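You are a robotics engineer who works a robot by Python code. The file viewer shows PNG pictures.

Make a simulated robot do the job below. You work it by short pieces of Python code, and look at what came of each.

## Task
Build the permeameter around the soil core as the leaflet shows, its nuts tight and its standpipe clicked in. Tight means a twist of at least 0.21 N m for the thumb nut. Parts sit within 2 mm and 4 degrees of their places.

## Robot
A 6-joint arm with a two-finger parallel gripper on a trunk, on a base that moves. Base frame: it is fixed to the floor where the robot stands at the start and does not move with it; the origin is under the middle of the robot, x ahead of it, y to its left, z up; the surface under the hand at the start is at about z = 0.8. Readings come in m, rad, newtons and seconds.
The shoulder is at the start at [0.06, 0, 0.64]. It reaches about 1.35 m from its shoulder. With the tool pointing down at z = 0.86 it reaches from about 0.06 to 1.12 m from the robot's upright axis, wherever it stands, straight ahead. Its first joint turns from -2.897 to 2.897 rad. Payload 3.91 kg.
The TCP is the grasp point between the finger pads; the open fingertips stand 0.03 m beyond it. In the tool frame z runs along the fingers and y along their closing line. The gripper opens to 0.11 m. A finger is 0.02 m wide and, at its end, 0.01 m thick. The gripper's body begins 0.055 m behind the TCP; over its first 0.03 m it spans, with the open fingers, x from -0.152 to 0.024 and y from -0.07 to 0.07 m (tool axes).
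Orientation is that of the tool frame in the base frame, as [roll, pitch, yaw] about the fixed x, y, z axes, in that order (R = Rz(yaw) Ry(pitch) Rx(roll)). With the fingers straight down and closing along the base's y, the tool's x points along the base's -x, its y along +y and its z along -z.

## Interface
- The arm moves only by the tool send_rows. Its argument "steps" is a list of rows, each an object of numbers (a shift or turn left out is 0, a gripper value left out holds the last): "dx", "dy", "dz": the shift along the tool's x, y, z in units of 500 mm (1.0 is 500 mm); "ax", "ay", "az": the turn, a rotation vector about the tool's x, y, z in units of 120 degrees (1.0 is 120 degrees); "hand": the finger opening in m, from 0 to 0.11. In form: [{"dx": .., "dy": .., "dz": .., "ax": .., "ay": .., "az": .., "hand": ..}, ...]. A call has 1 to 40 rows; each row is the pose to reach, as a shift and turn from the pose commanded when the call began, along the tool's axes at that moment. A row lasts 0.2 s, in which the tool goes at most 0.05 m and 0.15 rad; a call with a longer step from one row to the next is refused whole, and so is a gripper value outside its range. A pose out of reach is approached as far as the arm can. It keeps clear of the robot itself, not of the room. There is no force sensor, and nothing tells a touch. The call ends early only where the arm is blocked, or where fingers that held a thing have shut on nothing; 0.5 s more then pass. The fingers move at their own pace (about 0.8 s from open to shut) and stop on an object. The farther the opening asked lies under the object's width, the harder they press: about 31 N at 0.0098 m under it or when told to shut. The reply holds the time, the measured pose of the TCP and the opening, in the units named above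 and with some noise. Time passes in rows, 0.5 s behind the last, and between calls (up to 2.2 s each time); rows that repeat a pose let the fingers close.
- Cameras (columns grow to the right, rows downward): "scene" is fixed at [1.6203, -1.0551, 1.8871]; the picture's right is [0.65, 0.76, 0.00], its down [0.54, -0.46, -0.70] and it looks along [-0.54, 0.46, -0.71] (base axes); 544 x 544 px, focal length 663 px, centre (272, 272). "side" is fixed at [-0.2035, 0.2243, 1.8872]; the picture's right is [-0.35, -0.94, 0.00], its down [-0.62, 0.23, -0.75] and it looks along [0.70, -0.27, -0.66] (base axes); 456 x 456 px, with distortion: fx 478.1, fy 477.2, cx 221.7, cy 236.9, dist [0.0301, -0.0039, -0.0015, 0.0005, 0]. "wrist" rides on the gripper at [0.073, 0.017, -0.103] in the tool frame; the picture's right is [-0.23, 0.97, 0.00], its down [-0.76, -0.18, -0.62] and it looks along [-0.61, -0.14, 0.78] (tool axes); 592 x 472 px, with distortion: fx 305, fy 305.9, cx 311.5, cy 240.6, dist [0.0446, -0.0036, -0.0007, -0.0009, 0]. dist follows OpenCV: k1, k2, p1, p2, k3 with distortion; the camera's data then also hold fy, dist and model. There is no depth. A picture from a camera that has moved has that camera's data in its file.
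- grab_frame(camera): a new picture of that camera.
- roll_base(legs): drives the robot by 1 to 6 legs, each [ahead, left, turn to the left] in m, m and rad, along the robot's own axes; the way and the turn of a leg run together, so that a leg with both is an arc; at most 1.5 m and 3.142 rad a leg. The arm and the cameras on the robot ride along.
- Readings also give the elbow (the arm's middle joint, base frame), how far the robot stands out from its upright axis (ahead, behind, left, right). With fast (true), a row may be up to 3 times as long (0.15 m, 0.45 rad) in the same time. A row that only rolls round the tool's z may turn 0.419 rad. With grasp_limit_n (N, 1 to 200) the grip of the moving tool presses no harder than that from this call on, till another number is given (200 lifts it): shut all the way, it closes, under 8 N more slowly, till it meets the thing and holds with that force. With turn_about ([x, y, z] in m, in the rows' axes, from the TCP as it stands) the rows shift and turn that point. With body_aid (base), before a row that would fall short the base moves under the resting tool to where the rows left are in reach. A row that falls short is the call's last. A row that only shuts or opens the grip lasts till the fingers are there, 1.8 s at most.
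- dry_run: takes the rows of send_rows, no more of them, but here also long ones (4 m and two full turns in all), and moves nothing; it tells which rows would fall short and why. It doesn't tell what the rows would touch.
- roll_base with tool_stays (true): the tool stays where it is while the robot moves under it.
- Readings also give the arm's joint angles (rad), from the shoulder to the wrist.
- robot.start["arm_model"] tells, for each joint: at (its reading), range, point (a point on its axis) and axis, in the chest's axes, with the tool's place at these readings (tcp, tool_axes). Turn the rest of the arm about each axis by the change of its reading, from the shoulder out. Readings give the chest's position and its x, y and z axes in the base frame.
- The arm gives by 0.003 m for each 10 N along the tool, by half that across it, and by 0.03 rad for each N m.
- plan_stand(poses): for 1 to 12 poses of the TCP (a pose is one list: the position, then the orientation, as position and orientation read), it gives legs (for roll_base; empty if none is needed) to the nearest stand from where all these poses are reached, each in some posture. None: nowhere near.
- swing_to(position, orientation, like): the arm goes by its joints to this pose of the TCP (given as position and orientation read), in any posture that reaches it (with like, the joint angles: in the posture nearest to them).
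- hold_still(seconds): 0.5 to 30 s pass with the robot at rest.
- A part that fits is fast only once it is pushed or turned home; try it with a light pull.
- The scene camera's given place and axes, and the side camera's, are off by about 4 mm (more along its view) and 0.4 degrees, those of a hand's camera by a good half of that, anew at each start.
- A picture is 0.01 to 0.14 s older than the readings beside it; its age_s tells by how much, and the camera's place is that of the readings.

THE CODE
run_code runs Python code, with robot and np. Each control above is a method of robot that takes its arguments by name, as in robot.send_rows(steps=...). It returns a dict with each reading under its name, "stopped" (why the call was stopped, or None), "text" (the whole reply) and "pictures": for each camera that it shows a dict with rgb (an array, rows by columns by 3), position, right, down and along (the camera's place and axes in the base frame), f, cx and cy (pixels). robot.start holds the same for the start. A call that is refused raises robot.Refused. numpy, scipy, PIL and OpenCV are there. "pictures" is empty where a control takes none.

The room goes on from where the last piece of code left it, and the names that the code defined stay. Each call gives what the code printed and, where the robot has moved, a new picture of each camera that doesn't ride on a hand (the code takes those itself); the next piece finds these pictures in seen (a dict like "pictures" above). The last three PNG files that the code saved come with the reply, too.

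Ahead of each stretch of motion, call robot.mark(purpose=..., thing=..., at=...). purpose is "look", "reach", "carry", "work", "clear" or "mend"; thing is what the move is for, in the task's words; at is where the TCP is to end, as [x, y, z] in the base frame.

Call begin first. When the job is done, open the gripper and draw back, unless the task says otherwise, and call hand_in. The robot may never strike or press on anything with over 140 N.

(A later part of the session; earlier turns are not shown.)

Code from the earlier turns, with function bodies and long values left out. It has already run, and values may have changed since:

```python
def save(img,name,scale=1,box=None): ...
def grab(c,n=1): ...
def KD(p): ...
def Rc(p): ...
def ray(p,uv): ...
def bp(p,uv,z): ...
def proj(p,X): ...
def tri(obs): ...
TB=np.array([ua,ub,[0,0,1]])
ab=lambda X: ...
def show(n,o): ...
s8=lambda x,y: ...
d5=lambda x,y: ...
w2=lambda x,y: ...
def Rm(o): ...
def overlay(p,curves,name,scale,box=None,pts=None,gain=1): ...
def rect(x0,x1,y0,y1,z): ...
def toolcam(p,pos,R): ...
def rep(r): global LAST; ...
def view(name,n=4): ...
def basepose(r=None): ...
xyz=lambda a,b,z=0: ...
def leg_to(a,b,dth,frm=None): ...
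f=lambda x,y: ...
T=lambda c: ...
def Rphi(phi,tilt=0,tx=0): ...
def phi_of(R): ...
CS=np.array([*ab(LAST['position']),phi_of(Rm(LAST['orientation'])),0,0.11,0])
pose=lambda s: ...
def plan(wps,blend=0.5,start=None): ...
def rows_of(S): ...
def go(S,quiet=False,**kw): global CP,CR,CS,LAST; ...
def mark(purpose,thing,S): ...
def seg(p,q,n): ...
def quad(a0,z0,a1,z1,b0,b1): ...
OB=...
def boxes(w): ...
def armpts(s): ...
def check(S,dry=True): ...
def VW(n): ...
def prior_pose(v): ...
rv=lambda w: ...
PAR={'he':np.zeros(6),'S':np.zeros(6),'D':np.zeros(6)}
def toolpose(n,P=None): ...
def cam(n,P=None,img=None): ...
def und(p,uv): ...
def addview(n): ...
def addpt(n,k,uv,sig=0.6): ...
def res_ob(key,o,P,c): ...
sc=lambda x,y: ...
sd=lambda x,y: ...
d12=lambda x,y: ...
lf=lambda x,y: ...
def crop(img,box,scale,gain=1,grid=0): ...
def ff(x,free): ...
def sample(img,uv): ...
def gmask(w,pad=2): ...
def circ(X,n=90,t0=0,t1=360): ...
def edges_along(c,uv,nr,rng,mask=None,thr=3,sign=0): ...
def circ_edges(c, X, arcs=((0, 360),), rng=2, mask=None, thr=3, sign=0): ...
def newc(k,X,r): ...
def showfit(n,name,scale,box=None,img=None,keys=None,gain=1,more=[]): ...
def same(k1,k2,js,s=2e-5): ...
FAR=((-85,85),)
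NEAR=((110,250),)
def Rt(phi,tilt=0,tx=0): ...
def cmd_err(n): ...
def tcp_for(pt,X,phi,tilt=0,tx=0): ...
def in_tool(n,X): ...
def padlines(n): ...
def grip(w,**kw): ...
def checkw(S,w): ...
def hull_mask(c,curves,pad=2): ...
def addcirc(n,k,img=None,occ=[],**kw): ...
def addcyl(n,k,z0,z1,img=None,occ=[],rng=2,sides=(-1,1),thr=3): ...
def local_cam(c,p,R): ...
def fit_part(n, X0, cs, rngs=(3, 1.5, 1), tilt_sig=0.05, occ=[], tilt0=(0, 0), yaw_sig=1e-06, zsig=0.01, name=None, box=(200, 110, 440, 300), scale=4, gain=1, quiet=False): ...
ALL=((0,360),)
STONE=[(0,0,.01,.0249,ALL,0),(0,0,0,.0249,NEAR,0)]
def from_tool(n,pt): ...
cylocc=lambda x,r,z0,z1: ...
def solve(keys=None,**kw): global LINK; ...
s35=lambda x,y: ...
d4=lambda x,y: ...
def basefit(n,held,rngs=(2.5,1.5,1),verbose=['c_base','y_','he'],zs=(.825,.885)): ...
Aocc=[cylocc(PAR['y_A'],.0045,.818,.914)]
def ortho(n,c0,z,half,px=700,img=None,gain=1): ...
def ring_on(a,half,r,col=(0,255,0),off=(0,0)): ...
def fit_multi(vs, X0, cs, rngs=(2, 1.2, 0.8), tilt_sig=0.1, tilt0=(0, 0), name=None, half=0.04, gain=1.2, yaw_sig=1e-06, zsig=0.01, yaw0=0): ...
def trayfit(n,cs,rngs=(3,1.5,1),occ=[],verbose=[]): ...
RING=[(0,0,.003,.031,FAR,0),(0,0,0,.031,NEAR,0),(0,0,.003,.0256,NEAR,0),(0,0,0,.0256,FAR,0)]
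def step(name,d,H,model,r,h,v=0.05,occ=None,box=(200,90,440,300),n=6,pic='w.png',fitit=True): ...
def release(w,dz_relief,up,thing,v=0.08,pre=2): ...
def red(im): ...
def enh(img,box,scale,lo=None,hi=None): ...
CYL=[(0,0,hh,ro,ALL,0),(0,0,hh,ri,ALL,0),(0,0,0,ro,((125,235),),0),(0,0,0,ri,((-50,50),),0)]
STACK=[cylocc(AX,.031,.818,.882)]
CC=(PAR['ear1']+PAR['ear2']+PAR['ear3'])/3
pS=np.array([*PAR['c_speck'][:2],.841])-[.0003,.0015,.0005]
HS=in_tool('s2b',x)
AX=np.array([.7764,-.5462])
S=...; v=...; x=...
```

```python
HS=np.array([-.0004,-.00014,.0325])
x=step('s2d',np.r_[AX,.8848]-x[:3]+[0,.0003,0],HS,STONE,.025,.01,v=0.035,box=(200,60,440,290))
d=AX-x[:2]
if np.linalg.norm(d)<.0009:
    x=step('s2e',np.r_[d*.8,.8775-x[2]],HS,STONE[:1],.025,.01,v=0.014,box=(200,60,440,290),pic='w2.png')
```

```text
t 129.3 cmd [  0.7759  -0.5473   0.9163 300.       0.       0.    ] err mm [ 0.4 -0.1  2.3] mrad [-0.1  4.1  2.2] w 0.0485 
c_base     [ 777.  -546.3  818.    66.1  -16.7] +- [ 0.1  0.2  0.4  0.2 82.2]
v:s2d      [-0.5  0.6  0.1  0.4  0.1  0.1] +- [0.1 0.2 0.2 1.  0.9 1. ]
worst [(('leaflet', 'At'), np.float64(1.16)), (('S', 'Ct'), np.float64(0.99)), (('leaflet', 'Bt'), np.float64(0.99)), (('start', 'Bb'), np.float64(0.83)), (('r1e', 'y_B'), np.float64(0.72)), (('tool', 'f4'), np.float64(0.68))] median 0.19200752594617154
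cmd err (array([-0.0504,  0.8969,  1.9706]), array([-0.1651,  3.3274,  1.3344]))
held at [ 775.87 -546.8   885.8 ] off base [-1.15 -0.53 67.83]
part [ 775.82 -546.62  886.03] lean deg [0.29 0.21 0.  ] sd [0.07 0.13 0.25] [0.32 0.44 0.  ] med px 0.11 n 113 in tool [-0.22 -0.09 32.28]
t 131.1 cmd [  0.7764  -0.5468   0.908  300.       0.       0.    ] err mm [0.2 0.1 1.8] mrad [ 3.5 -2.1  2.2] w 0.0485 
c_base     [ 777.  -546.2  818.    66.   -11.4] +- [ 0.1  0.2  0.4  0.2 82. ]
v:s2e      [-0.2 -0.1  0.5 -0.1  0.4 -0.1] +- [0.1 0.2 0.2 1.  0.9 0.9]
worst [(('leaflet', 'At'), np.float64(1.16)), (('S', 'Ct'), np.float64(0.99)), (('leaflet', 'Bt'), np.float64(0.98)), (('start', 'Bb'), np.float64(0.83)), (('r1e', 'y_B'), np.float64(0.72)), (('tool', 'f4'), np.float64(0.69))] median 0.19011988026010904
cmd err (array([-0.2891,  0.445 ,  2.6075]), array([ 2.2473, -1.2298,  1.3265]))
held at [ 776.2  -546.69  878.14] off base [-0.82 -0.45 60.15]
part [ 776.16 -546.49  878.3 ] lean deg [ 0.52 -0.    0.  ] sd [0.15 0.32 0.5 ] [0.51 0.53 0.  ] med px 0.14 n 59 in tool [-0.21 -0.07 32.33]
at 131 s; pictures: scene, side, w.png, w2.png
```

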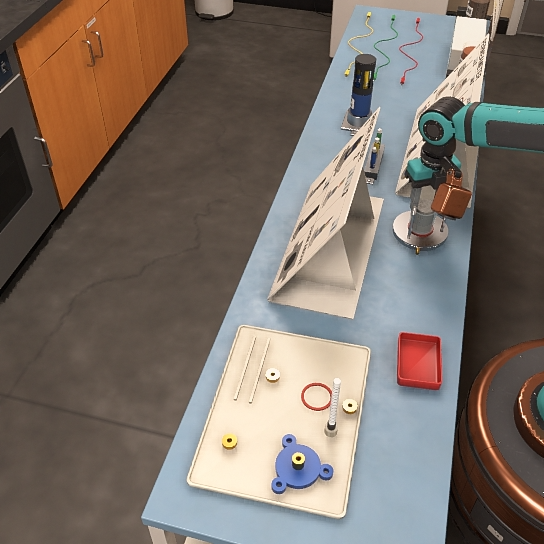

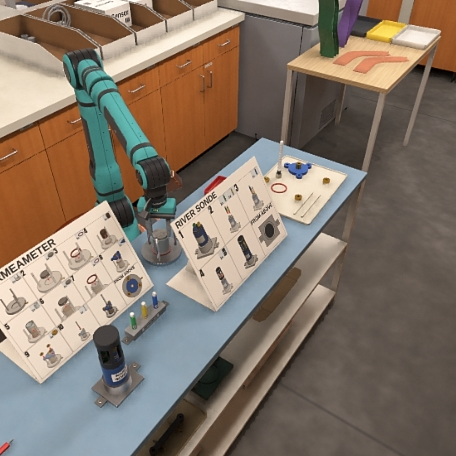

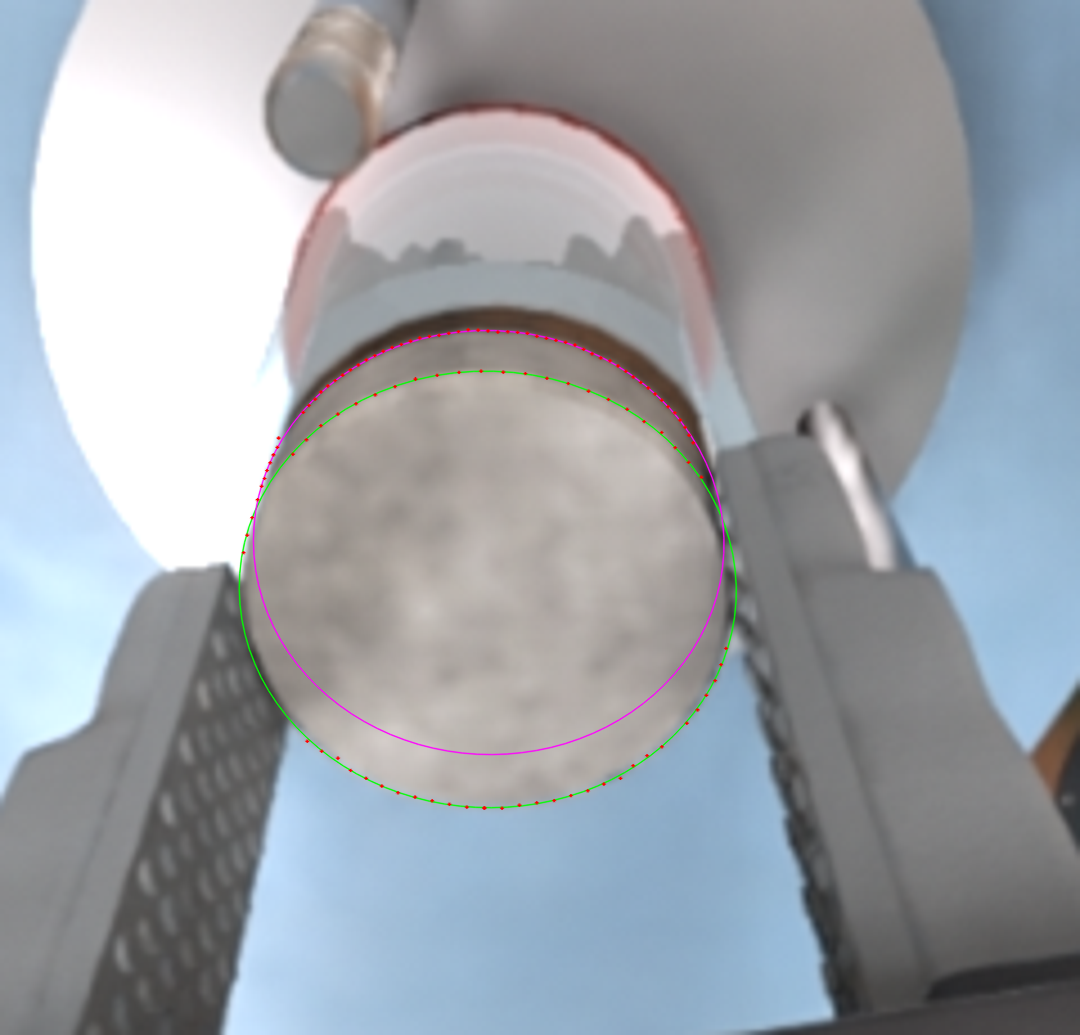

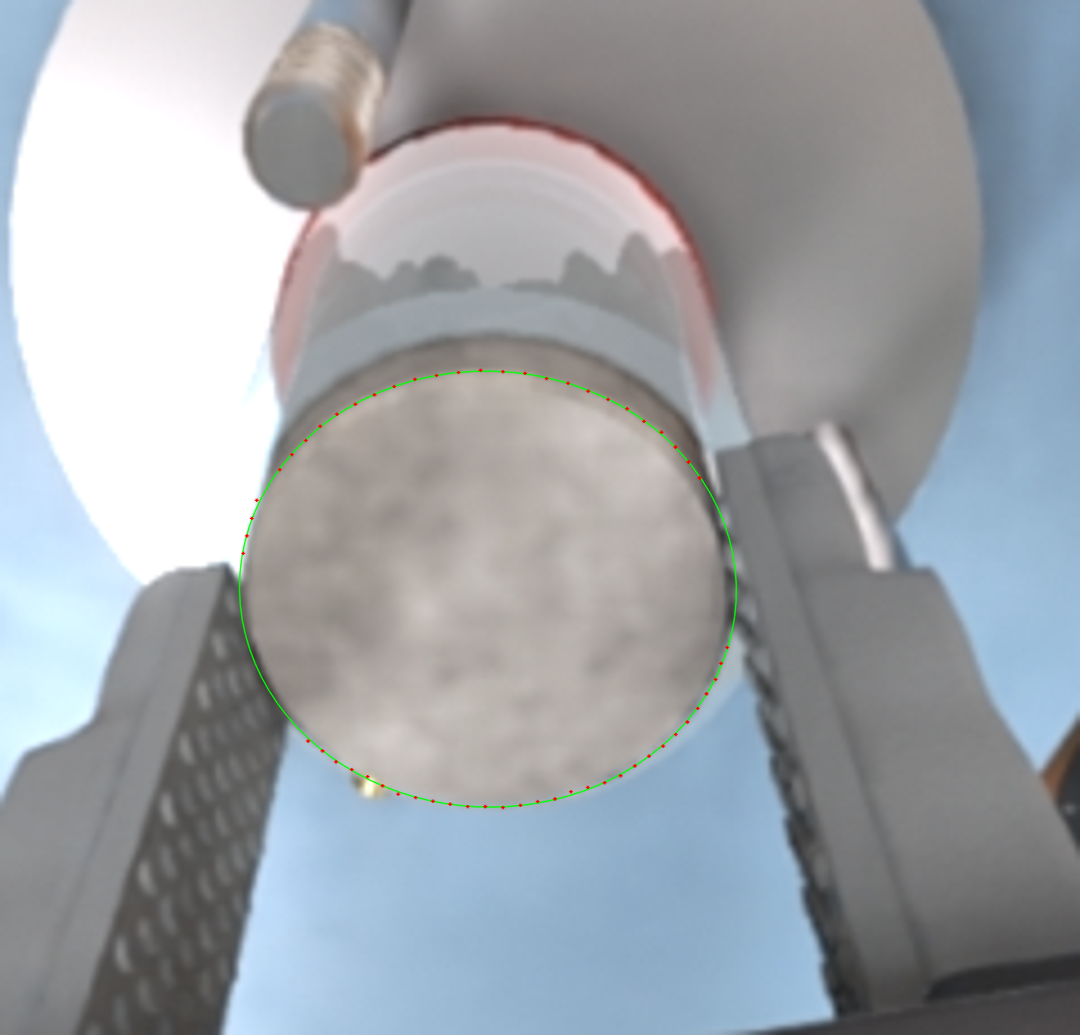

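```python
release(.064,.001,.045,'upper porous stone',pre=2,v=0.1)
v=view('s2f',8);addview('s2f');STACK=[cylocc(AX,.031,.818,.889)]
basefit('s2f',STACK,verbose=['c_base'])
xs2=fit_part('s2f',[*AX,.878],STONE[:1],occ=Aocc,name='w.png',box=(200,20,440,240),scale=4,gain=1.2)
xs2=fit_part('s2f',[*AX,.878],STONE[:1],occ=Aocc,tilt_sig=1e-4)
pR=np.array([*PAR['c_rBo'][:2],.8355])-[.0004,.001,0]
S=plan([dict(z=0.965,v=0.1),dict(p=(0.775,-0.97,0.968),hand=0.074,phi=328),dict(p=pR+[0,0.012,.125],phi=340,hand=.077),dict(p=pR+[0,0,.08],v=.15),dict(p=pR+[0,0,.02],v=0.1)]);check(S)
S2_=S[-1:].copy();S2_[:,2]-=.02;check(S2_,dry=False)
```

```text
t 132.8 cmd [  0.7764  -0.5468   0.953  300.       0.       0.064 ] err mm [-0.3  0.3  0.7] mrad [ 2.8 -4.8  2.2] w 0.0643 
c_base     [ 777.  -546.2  818.    66.    -8.4] +- [ 0.1  0.2  0.4  0.2 81.6]
v:s2f      [-0.1 -0.4 -0.  -0.4  0.2  0.2] +- [0.1 0.2 0.2 0.9 0.9 0.9]
worst [(('leaflet', 'At'), np.float64(1.16)), (('S', 'Ct'), np.float64(0.98)), (('leaflet', 'Bt'), np.float64(0.91)), (('start', 'Bb'), np.float64(0.86)), (('leaflet', 'Bb'), np.float64(0.72)), (('r1e', 'y_B'), np.float64(0.72))] median 0.19343219974250653
cmd err (array([-0.094 ,  0.3633,  1.3676]), array([ 1.3683, -3.6416,  1.3447]))
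part [ 775.97 -546.14  879.52] lean deg [ 0.59 -0.49 -0.  ] sd [0.16 0.36 0.62] [0.78 0.8  0.  ] med px 0.12 n 57 in tool [ 0.45 -0.41 74.88]
part [ 775.91 -546.29  879.45] lean deg [ 0. -0.  0.] sd [0.08 0.15 0.4 ] [0.01 0.01 0.  ] med px 0.22 n 59 in tool [ 0.35 -0.53 74.95]
22 rows {'L2': (0.066, 'cam', 12), 'L1': (0.068, 'cam', 0), 'pipe': (0.018, 'neck', 20), 'studs': (0.016, 'fing+', 0), 'stack': (0.043, 'fing+', 0)} maxL 0.835 j6 [-145. -123.] every row is in reach
1 rows {'L2': (0.143, 'forearm', 0), 'L1': (0.432, 'forearm', 0), 'pipe': (0.018, 'neck', 0), 'studs': (0.385, 'forearm', 0), 'stack': (0.409, 'forearm', 0)} maxL 0.784 j6 [-131. -131.]
at 133 s; pictures: scene, side, w.png
```

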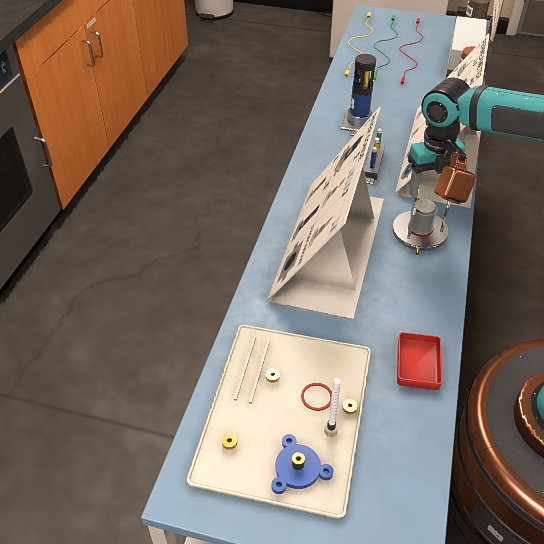

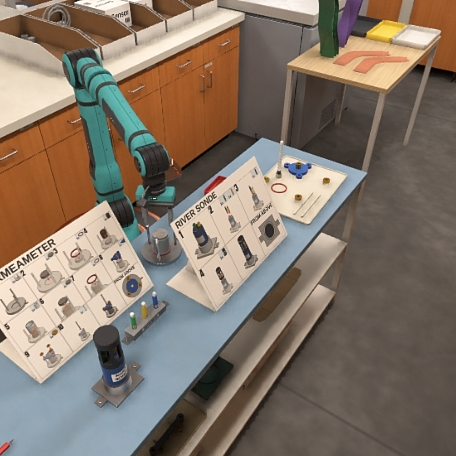

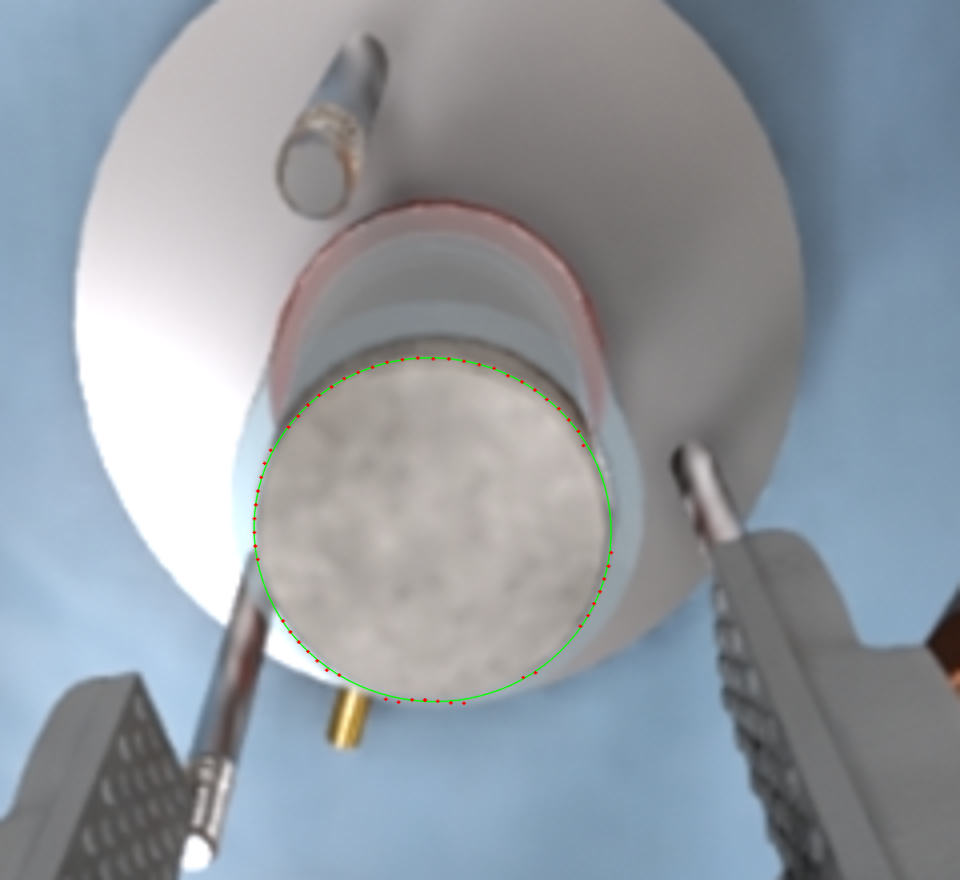

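```python
xs2=fit_part('s2f',[*AX,.8783],STONE[:1],occ=Aocc,tilt_sig=1e-4,zsig=1e-4)
robot.mark(purpose='reach',thing='upper O-ring',at=(pR@TB).tolist());go(S)
v=view('r2a',6);addview('r2a');v['S']=grab('scene',3)
trayfit('r2a',[('c_rBo',FAR),('b_rBo',NEAR),('c_rBi',NEAR),('b_rBi',FAR),('c_nut3',FAR)])
t=in_tool('r2a',PAR['b_rBo']);print(t);d=PAR['b_rBo'][:3]-from_tool('r2a',[0,0,t[2]]);print(d)
showfit('r2a','w.png',2.4,(0,0,592,342));save(v['S']['rgb'],'c.png',6,(255,260,405,440))
```

```text
part [ 775.91 -546.65  878.33] lean deg [-0. -0.  0.] sd [0.09 0.08 0.1 ] [0.01 0.01 0.  ] med px 0.21 n 57 in tool [ 0.04 -0.73 76.07]
t 138.2 cmd [  0.6303  -1.0787   0.8555 340.       0.       0.077 ] err mm [ 1.8  0.  -0.5] mrad [ 4.9 -2.8  1.2] w 0.0763 [-0.372, 0.166, 0.0, 1.773, -0.005, 1.204, -2.285]
b_rBi      [  630.8 -1077.8   808.5    25.7   -63.3] +- [ 0.2  0.2  0.3  0.1 61.4]
b_rBo      [  630.8 -1077.8   808.5    31.1     9.1] +- [ 0.2  0.2  0.3  0.1 70.2]
c_nut3     [  695.6 -1089.2   822.1    13.5   134. ] +- [  0.2   0.2   0.3   0.1 109.2]
c_rBi      [  630.8 -1077.8   811.5    25.7    48.4] +- [ 0.2  0.2  0.3  0.1 69.2]
c_rBo      [  630.8 -1077.8   811.5    31.1   -82.8] +- [ 0.2  0.2  0.3  0.1 65. ]
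v:r2a      [-0.6  0.4  0.5  0.2  0.3 -0. ] +- [0.2 0.2 0.2 1.  0.9 0.9]
worst [(('leaflet', 'At'), np.float64(1.18)), (('S', 'Ct'), np.float64(0.97)), (('leaflet', 'Bt'), np.float64(0.93)), (('start', 'Bb'), np.float64(0.86)), (('leaflet', 'Bb'), np.float64(0.74)), (('r1e', 'y_B'), np.float64(0.72))] median 0.19268892432441348
cmd err (array([0.938 , 0.2124, 0.2836]), array([ 5.1243, -1.4515,  1.3285]))
[0.0006 0.0003 0.0473]
[-0.0005  0.0005  0.    ]
at 138 s; pictures: scene, side, w.png, c.png
```

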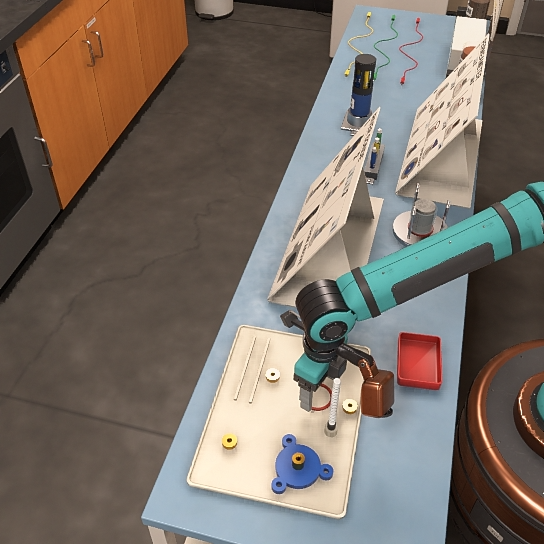

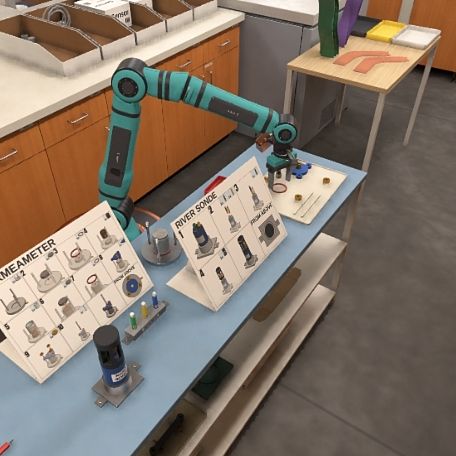

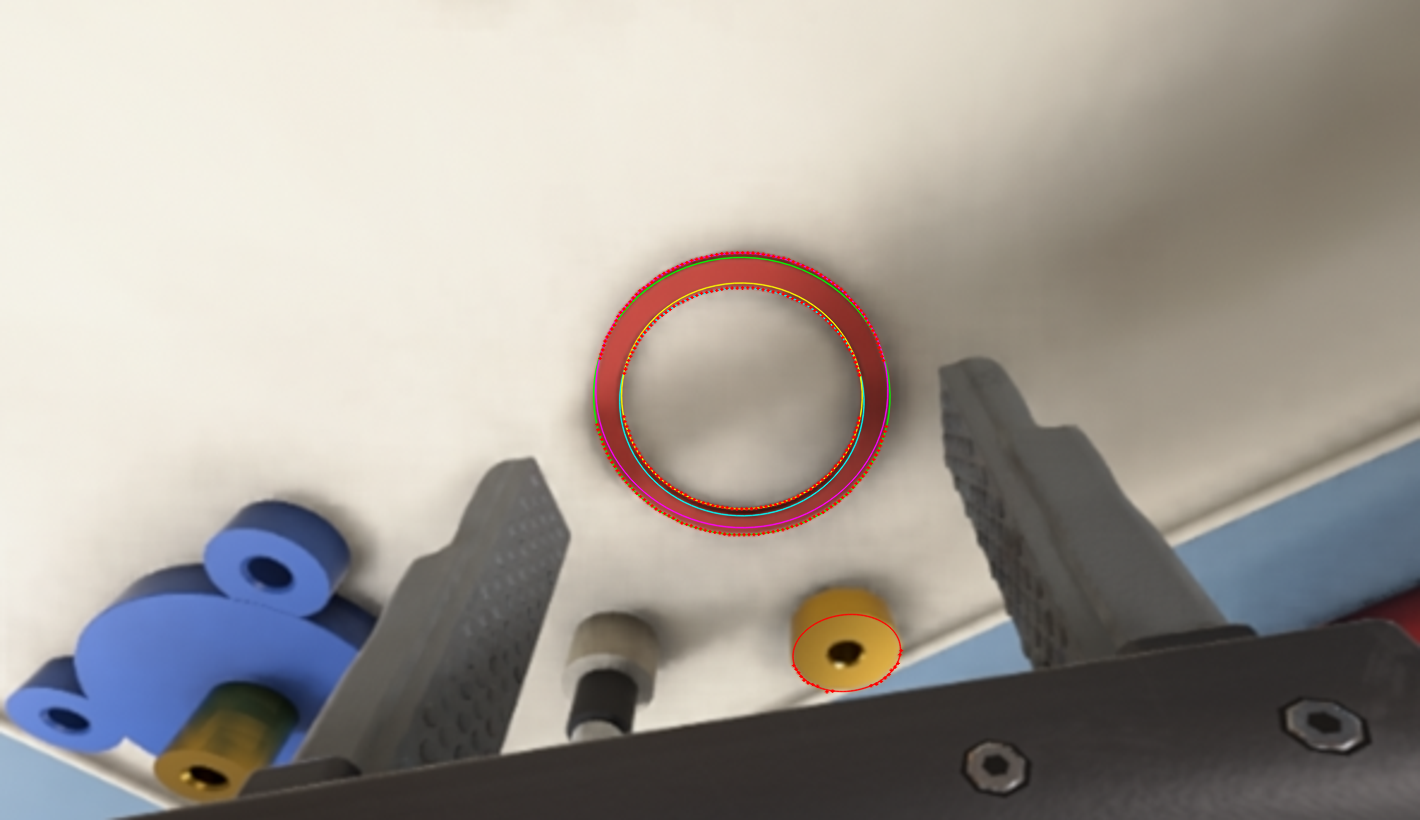

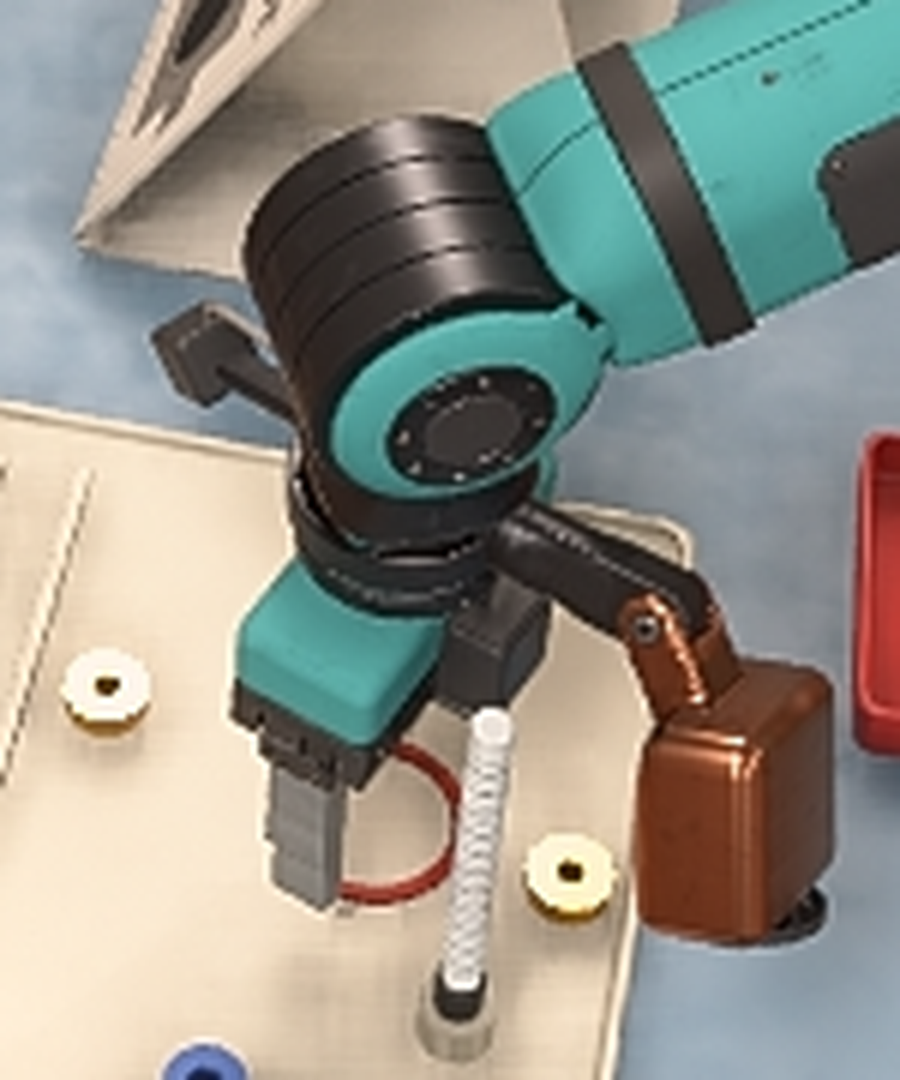

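```python
S=plan([dict(p=CS[:3]+[0,0,-.016],v=0.05),dict(z=CS[2]-.0213,v=0.015)],blend=0.3);go(S)
v=view('r2b',6);addview('r2b')
x=fit_part('r2b',PAR['b_rBo'],RING,name='w.png',box=(180,110,460,290));print(cmd_err('r2b'))
```

```text
t 139.4 cmd [  0.6303  -1.0787   0.8342 340.       0.       0.077 ] err mm [0.9 1.8 2.5] mrad [ 6.2 -2.2  2.2] w 0.0762 [-0.37, 0.175, 0.0, 1.799, -0.005, 1.169, -2.286]
part [  631.09 -1078.26   808.58] lean deg [-0.25 -0.43  0.  ] sd [0.06 0.05 0.15] [0.18 0.19 0.  ] med px 0.10 n 303 in tool [ 0.13 -0.68 28.17]
(array([1.1542, 0.9095, 2.5582]), array([ 5.9168, -1.4258,  1.0781]))
at 139 s; pictures: scene, side, w.png
```

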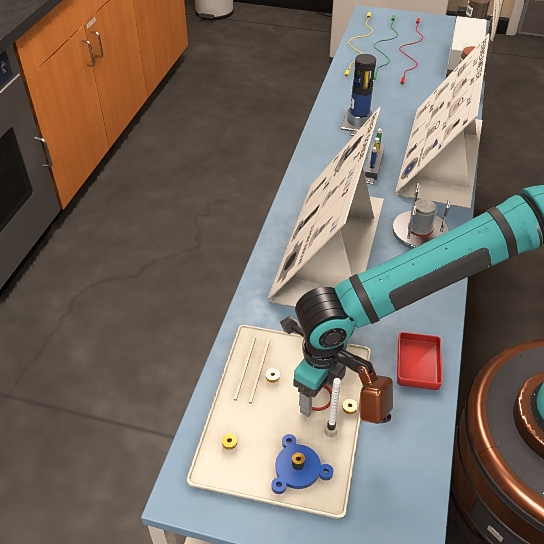

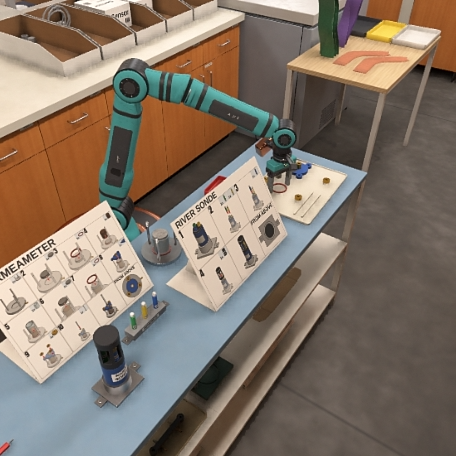

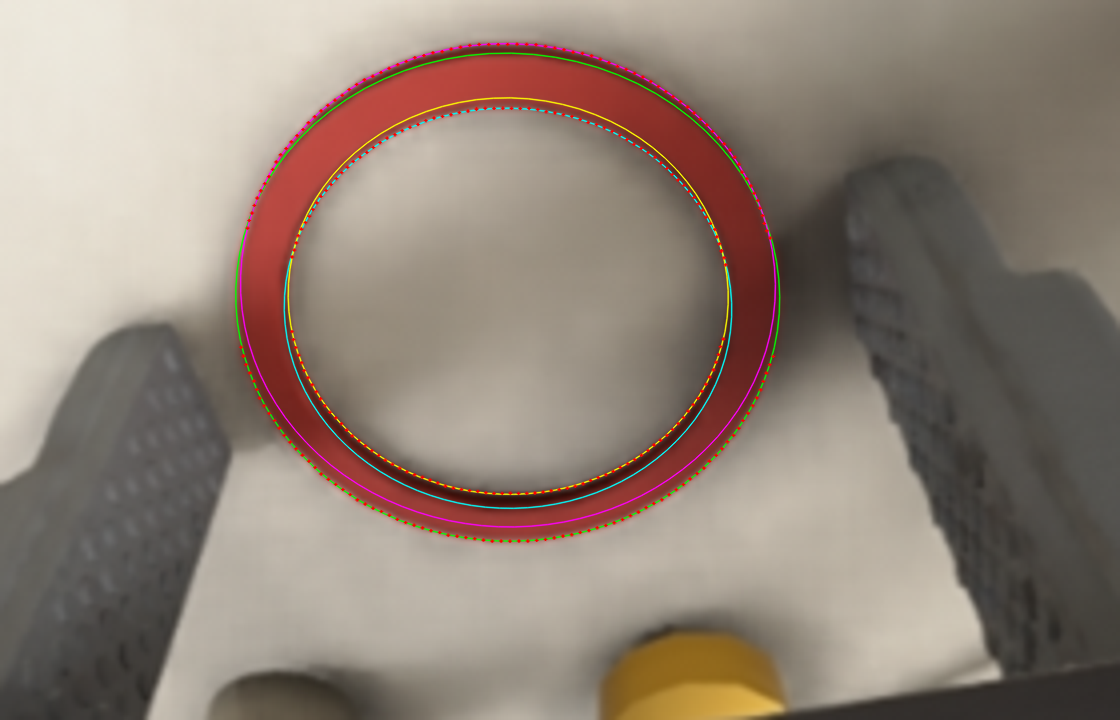

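```python
S=np.array([CS.copy(),CS.copy()]);S[:,2]+=.001;S[:,6]=0.25;S[1,5]=0;go(S,grasp_limit_n=12)
robot.mark(purpose='carry',thing='upper O-ring',at=xyz(AX[0],AX[1],0.91).tolist())
S=plan([dict(z=0.852,v=0.05)],blend=0.3);go(S)
v=view('r2c',6);addview('r2c')
x=fit_part('r2c',from_tool('r2c',[0,0,.028]),RING,name='w.png',box=(180,110,460,290));HR=in_tool('r2c',x)
```

```text
t 141.1 cmd [  0.6303  -1.0787   0.8352 340.       0.       0.    ] err mm [1.8 0.3 1.5] mrad [ 2.6 -0.9  2.2] w 0.0609 [-0.368, 0.173, 0.0, 1.799, 0.002, 1.162, -2.292]
t 142.2 cmd [  0.6303  -1.0787   0.852  340.       0.       0.    ] err mm [0.3 0.4 1. ] mrad [ 3.5 -1.3  3.2] w 0.0609 [-0.367, 0.166, 0.0, 1.778, 0.002, 1.192, -2.293]
part [  630.49 -1078.44   825.08] lean deg [-0.26 -0.44  0.  ] sd [0.07 0.06 0.18] [0.19 0.22 0.  ] med px 0.10 n 281 in tool [-0.35 -0.18 27.69]
at 142 s; pictures: scene, side, w.png
```

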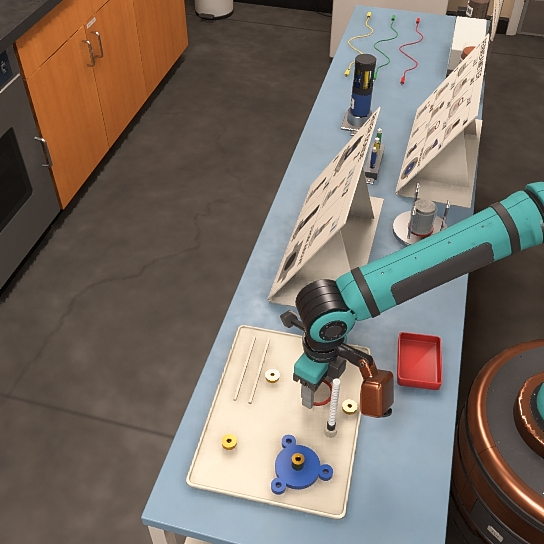

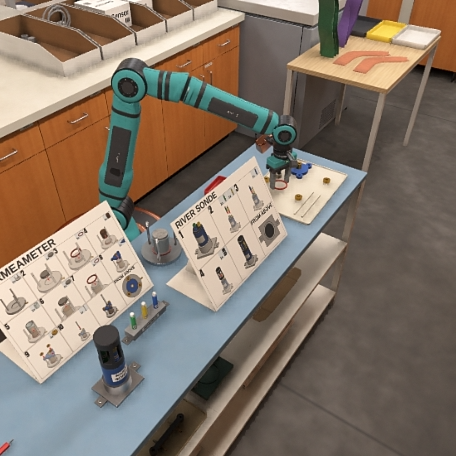

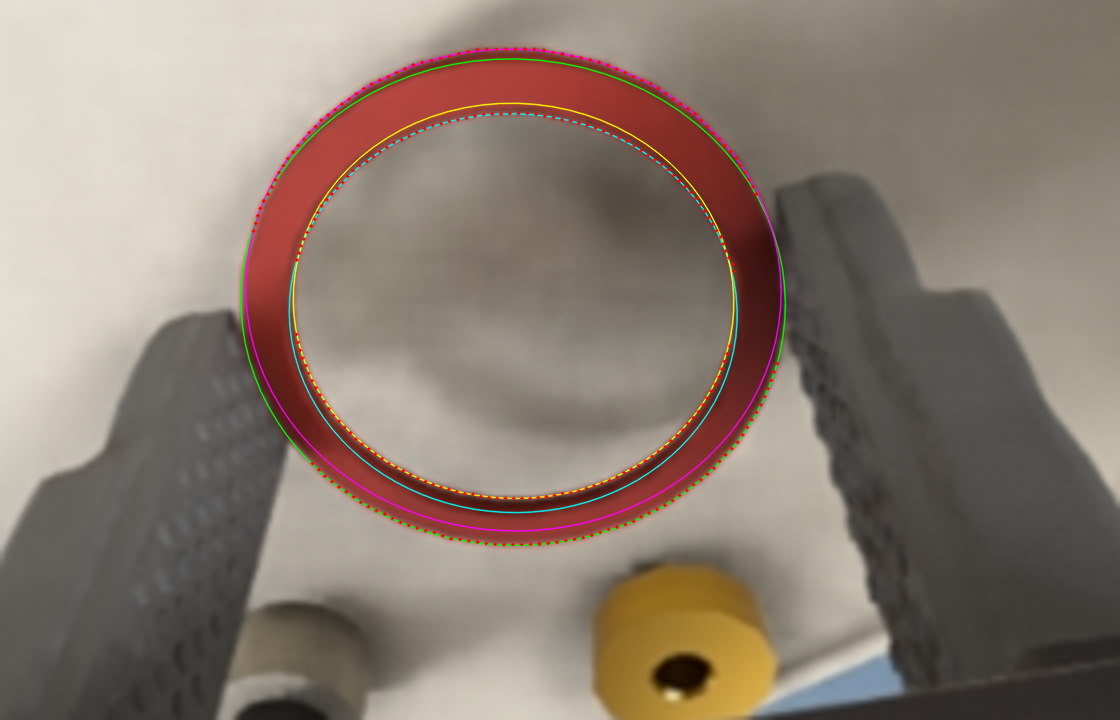

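```python
AX=np.array([.7760,-.5466])
pB=tcp_for(HR,[*AX,.908],300,0)-[.0002,.0012,.0015]
S=plan([dict(z=0.93,v=0.16),dict(p=(0.645,-1.05,0.963)),dict(p=(0.778,-0.97,0.968),phi=328,tx=0),dict(p=(pB[0],pB[1],.966),phi=300),dict(T=0.25),dict(p=pB,v=0.08)]);checkw(S,.061);go(S)
v=view('r2d',8);addview('r2d');x=from_tool('r2d',HR)
basefit('r2d',[cylocc(x,.031,x[2],x[2]+.003)]+STACK,verbose=['c_base'])
x=fit_part('r2d',from_tool('r2d',HR),RING,occ=Aocc,rngs=(1.5,1));HR=(HR+in_tool('r2d',x))/2
x=step('r2e',np.r_[AX,.8912]-x[:3]+[0,.0002,0],HR,RING,.031,.003,v=0.035,box=(200,60,440,290))
```

```text
23 rows {'L2': (0.065, 'cam', 7), 'L1': (0.06, 'cam', 22), 'pipe': (0.019, 'neck', 0), 'studs': (0.009, 'fing+', 21), 'stack': (0.022, 'fing+', 22)} maxL 0.827 j6 [-145. -123.] every row is in reach
t 147.7 cmd [  0.7758  -0.5474   0.9342 300.       0.       0.    ] err mm [0.5 4.8 0.5] mrad [ 3.8  1.5 -0.8] w 0.0609 [0.576, -0.168, 0.0, 1.988, -0.002, 1.318, -2.534]
c_base     [ 777.  -546.2  818.    66.1   -9.6] +- [ 0.1  0.2  0.4  0.2 81.4]
v:r2d      [-0.1 -0.2  0.  -0.2 -0.1  0.1] +- [0.1 0.2 0.2 1.  0.9 1. ]
worst [(('leaflet', 'At'), np.float64(1.17)), (('S', 'Ct'), np.float64(0.97)), (('leaflet', 'Bt'), np.float64(0.93)), (('start', 'Bb'), np.float64(0.86)), (('leaflet', 'Bb'), np.float64(0.74)), (('r1e', 'y_B'), np.float64(0.72))] median 0.1926729475145513
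cmd err (array([-0.2502,  4.0487,  1.3071]), array([ 3.1709,  1.1595, -1.071 ]))
part [ 775.53 -543.67  907.68] lean deg [-0.39 -0.44  0.  ] sd [0.04 0.09 0.19] [0.22 0.22 0.  ] med px 0.11 n 275 in tool [-0.36 -0.18 27.82]
t 149.1 cmd [  0.7763  -0.5501   0.9177 300.       0.       0.    ] err mm [0.1 0.6 1.2] mrad [ 3.8  1.5 -0.8] w 0.0609 
c_base     [ 777.  -546.2  818.    66.1  -11.5] +- [ 0.1  0.2  0.4  0.2 81.3]
v:r2e      [-0.4  0.2  0.   0.2  0.2  0.1] +- [0.1 0.2 0.2 1.  0.9 1. ]
worst [(('leaflet', 'At'), np.float64(1.18)), (('S', 'Ct'), np.float64(0.97)), (('leaflet', 'Bt'), np.float64(0.93)), (('start', 'Bb'), np.float64(0.86)), (('leaflet', 'Bb'), np.float64(0.74)), (('r1e', 'y_B'), np.float64(0.72))] median 0.19238148596381682
cmd err (array([-0.3932,  0.599 ,  0.9437]), array([ 3.1468,  0.3733, -0.3922]))
held at [ 775.87 -549.85  890.9 ] off base [-1.17 -3.65 72.91]
part [ 775.87 -549.87  890.76] lean deg [-0.45 -0.6  -0.  ] sd [0.05 0.09 0.19] [0.23 0.23 0.  ] med px 0.12 n 262 in tool [-0.38 -0.19 27.89]
at 149 s; pictures: scene, side, w.png
```

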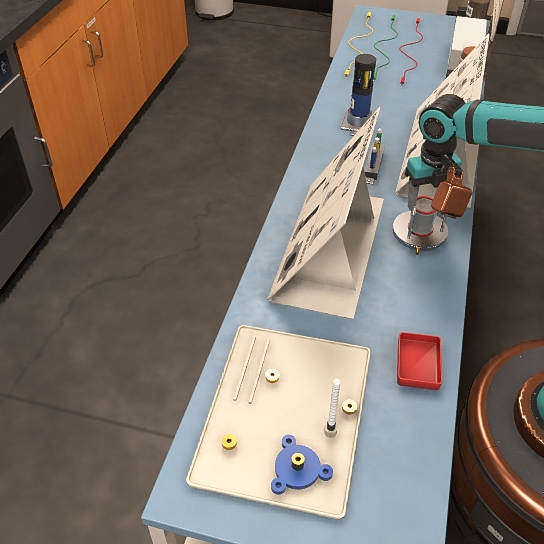

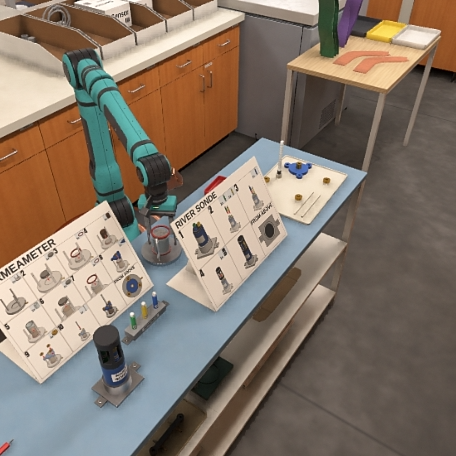

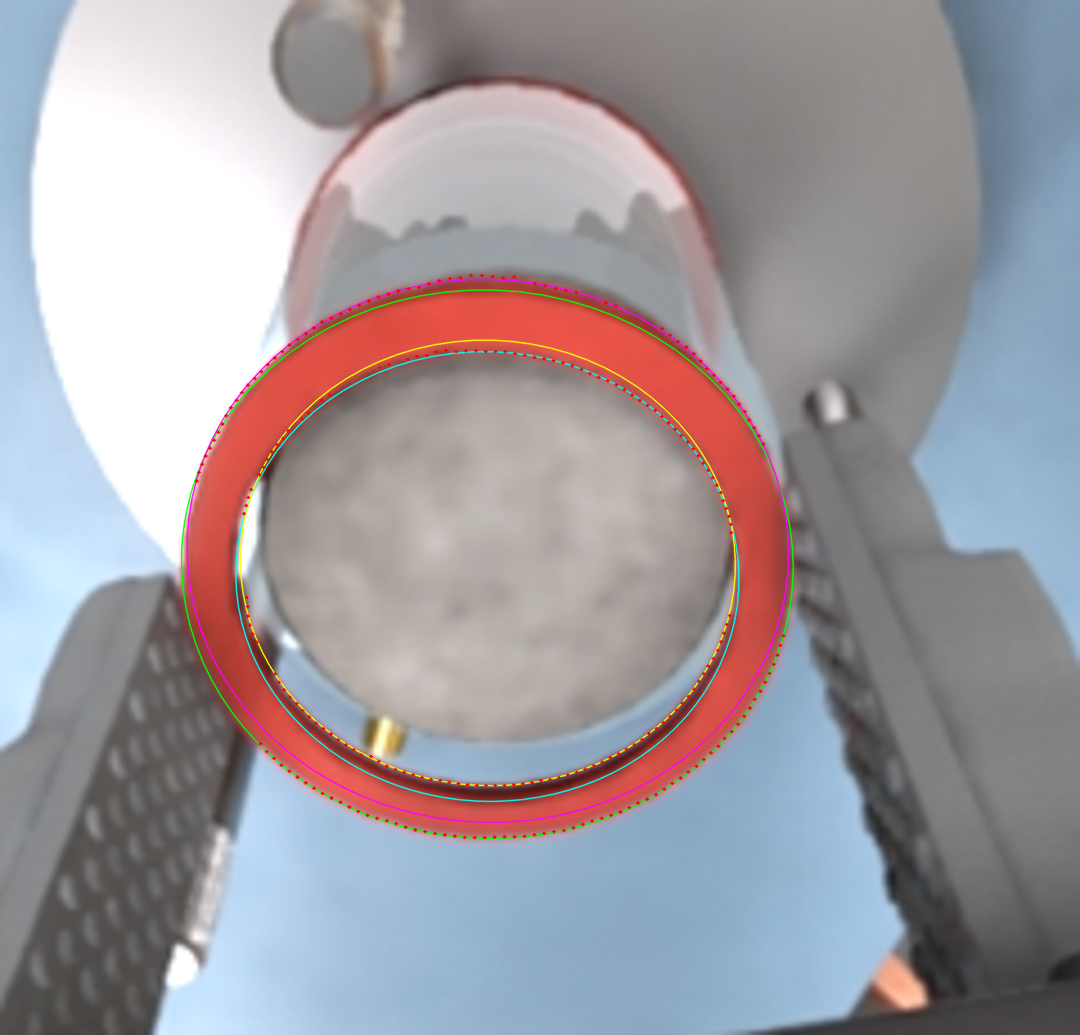

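```python
x=step('r2f',[.0001,.0029,0],HR,RING,.031,.003,v=0.012,box=(200,60,440,290))
xs2=fit_part('r2f',[*AX,.8783],[(0,0,.01,.0249,((-100,100),),0)],tilt_sig=1e-4,zsig=1e-4,rngs=(1.2,.8))
```

```text
t 150.2 cmd [  0.7764  -0.5472   0.9177 300.       0.       0.    ] err mm [0.3 0.5 1.6] mrad [ 2.   0.5 -0.8] w 0.0609 
c_base     [ 777.  -546.2  818.    66.1  -10.1] +- [ 0.1  0.2  0.4  0.2 81.2]
v:r2f      [-0.1 -0.   0.2 -0.   0.3  0.2] +- [0.1 0.2 0.2 1.  0.9 0.9]
worst [(('leaflet', 'At'), np.float64(1.18)), (('S', 'Ct'), np.float64(0.97)), (('start', 'Bb'), np.float64(0.89)), (('leaflet', 'Bt'), np.float64(0.88)), (('leaflet', 'Bb'), np.float64(0.79)), (('r1e', 'y_B'), np.float64(0.72))] median 0.19079638499187998
cmd err (array([-0.3745,  0.8872,  1.2657]), array([1.8413, 1.2987, 0.305 ]))
held at [ 775.97 -546.7   891.22] off base [-1.08 -0.51 73.23]
part [ 775.94 -546.74  891.13] lean deg [-0.38 -0.58  0.  ] sd [0.04 0.09 0.19] [0.23 0.23 0.  ] med px 0.12 n 262 in tool [-0.39 -0.23 27.85]
part [ 776.02 -546.41  878.31] lean deg [0. 0. 0.] sd [0.06 0.1  0.1 ] [0.01 0.01 0.  ] med px 0.11 n 78 in tool [-0.16  0.01 40.66]
at 150 s; pictures: scene, side, w.png
```

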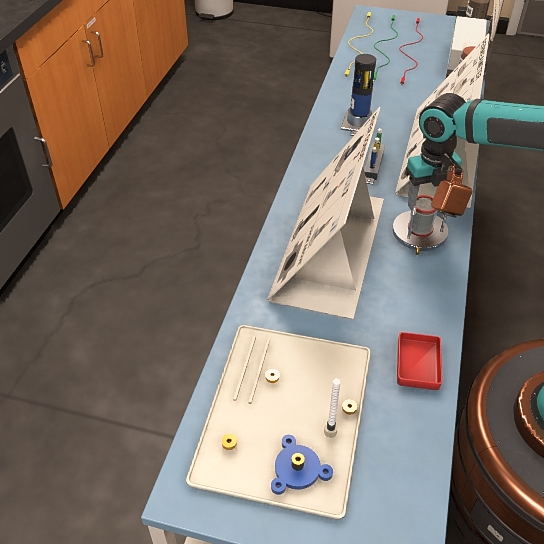

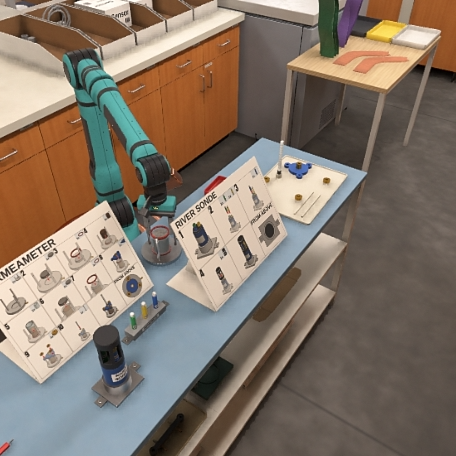

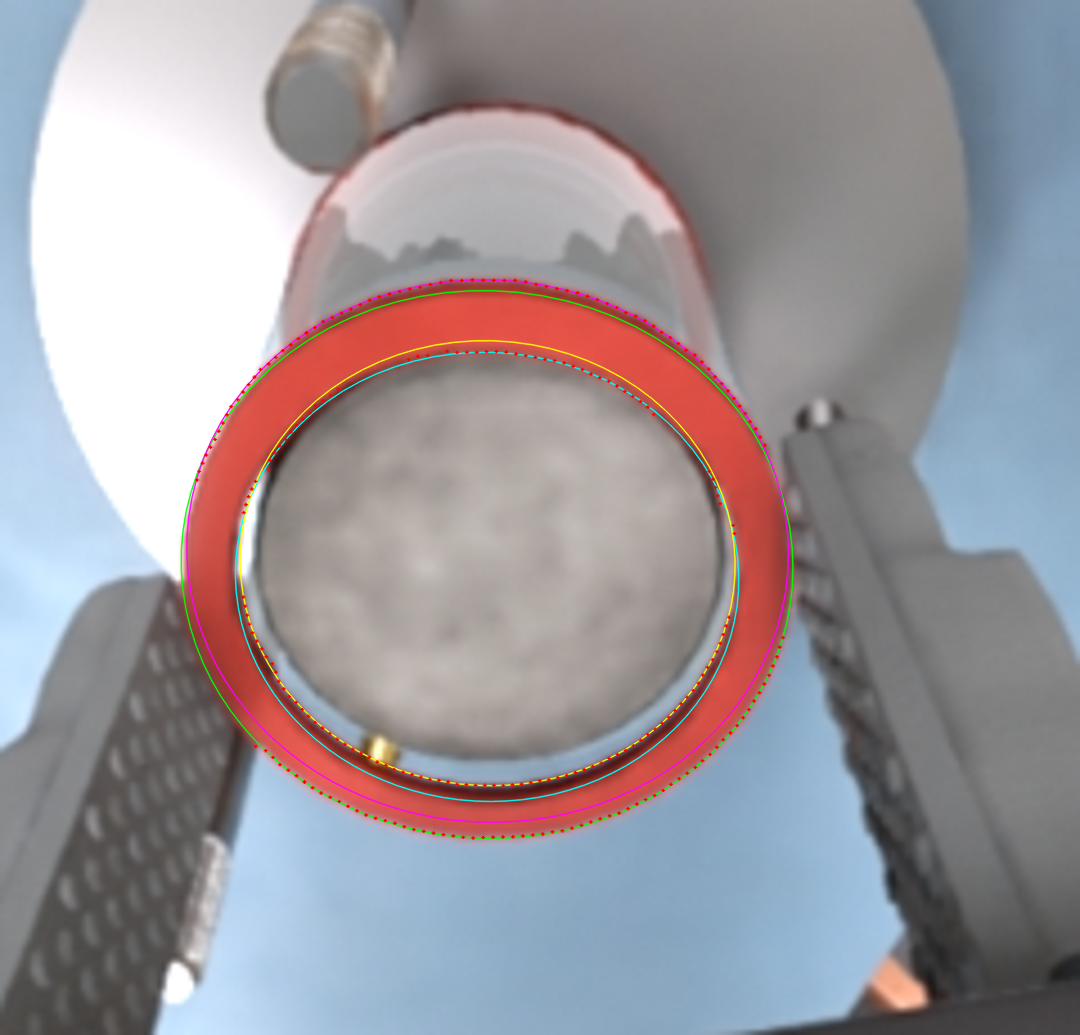

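```python
x=step('r2g',[.0002,.0002,-.0098],HR,RING[:3],.031,.003,v=0.016,box=(200,60,440,290))
```

```text
t 151.4 cmd [  0.7766  -0.547    0.9079 300.       0.       0.    ] err mm [-0.2  1.8  2.9] mrad [ 2.   0.5 -0.8] w 0.0609 
c_base     [ 777.  -546.2  818.    66.    -9.1] +- [ 0.1  0.2  0.4  0.2 81.1]
v:r2g      [ 0.2 -0.3 -0.1 -0.2 -0.1  0.3] +- [0.1 0.2 0.2 1.  0.9 0.9]
worst [(('leaflet', 'At'), np.float64(1.19)), (('S', 'Ct'), np.float64(0.97)), (('start', 'Bb'), np.float64(0.92)), (('leaflet', 'Bt'), np.float64(0.83)), (('leaflet', 'Bb'), np.float64(0.83)), (('r1e', 'y_B'), np.float64(0.73))] median 0.19059307130668465
cmd err (array([-0.2735,  1.3499,  2.4798]), array([ 1.6272,  1.5515, -0.7144]))
held at [ 776.26 -546.04  882.64] off base [-0.78  0.14 64.64]
part [ 776.38 -546.22  881.88] lean deg [-1.48 -0.63 -0.  ] sd [0.05 0.11 0.23] [0.29 0.31 0.  ] med px 0.26 n 197 in tool [-0.58 -0.17 28.51]
at 151 s; pictures: scene, side, w.png
```

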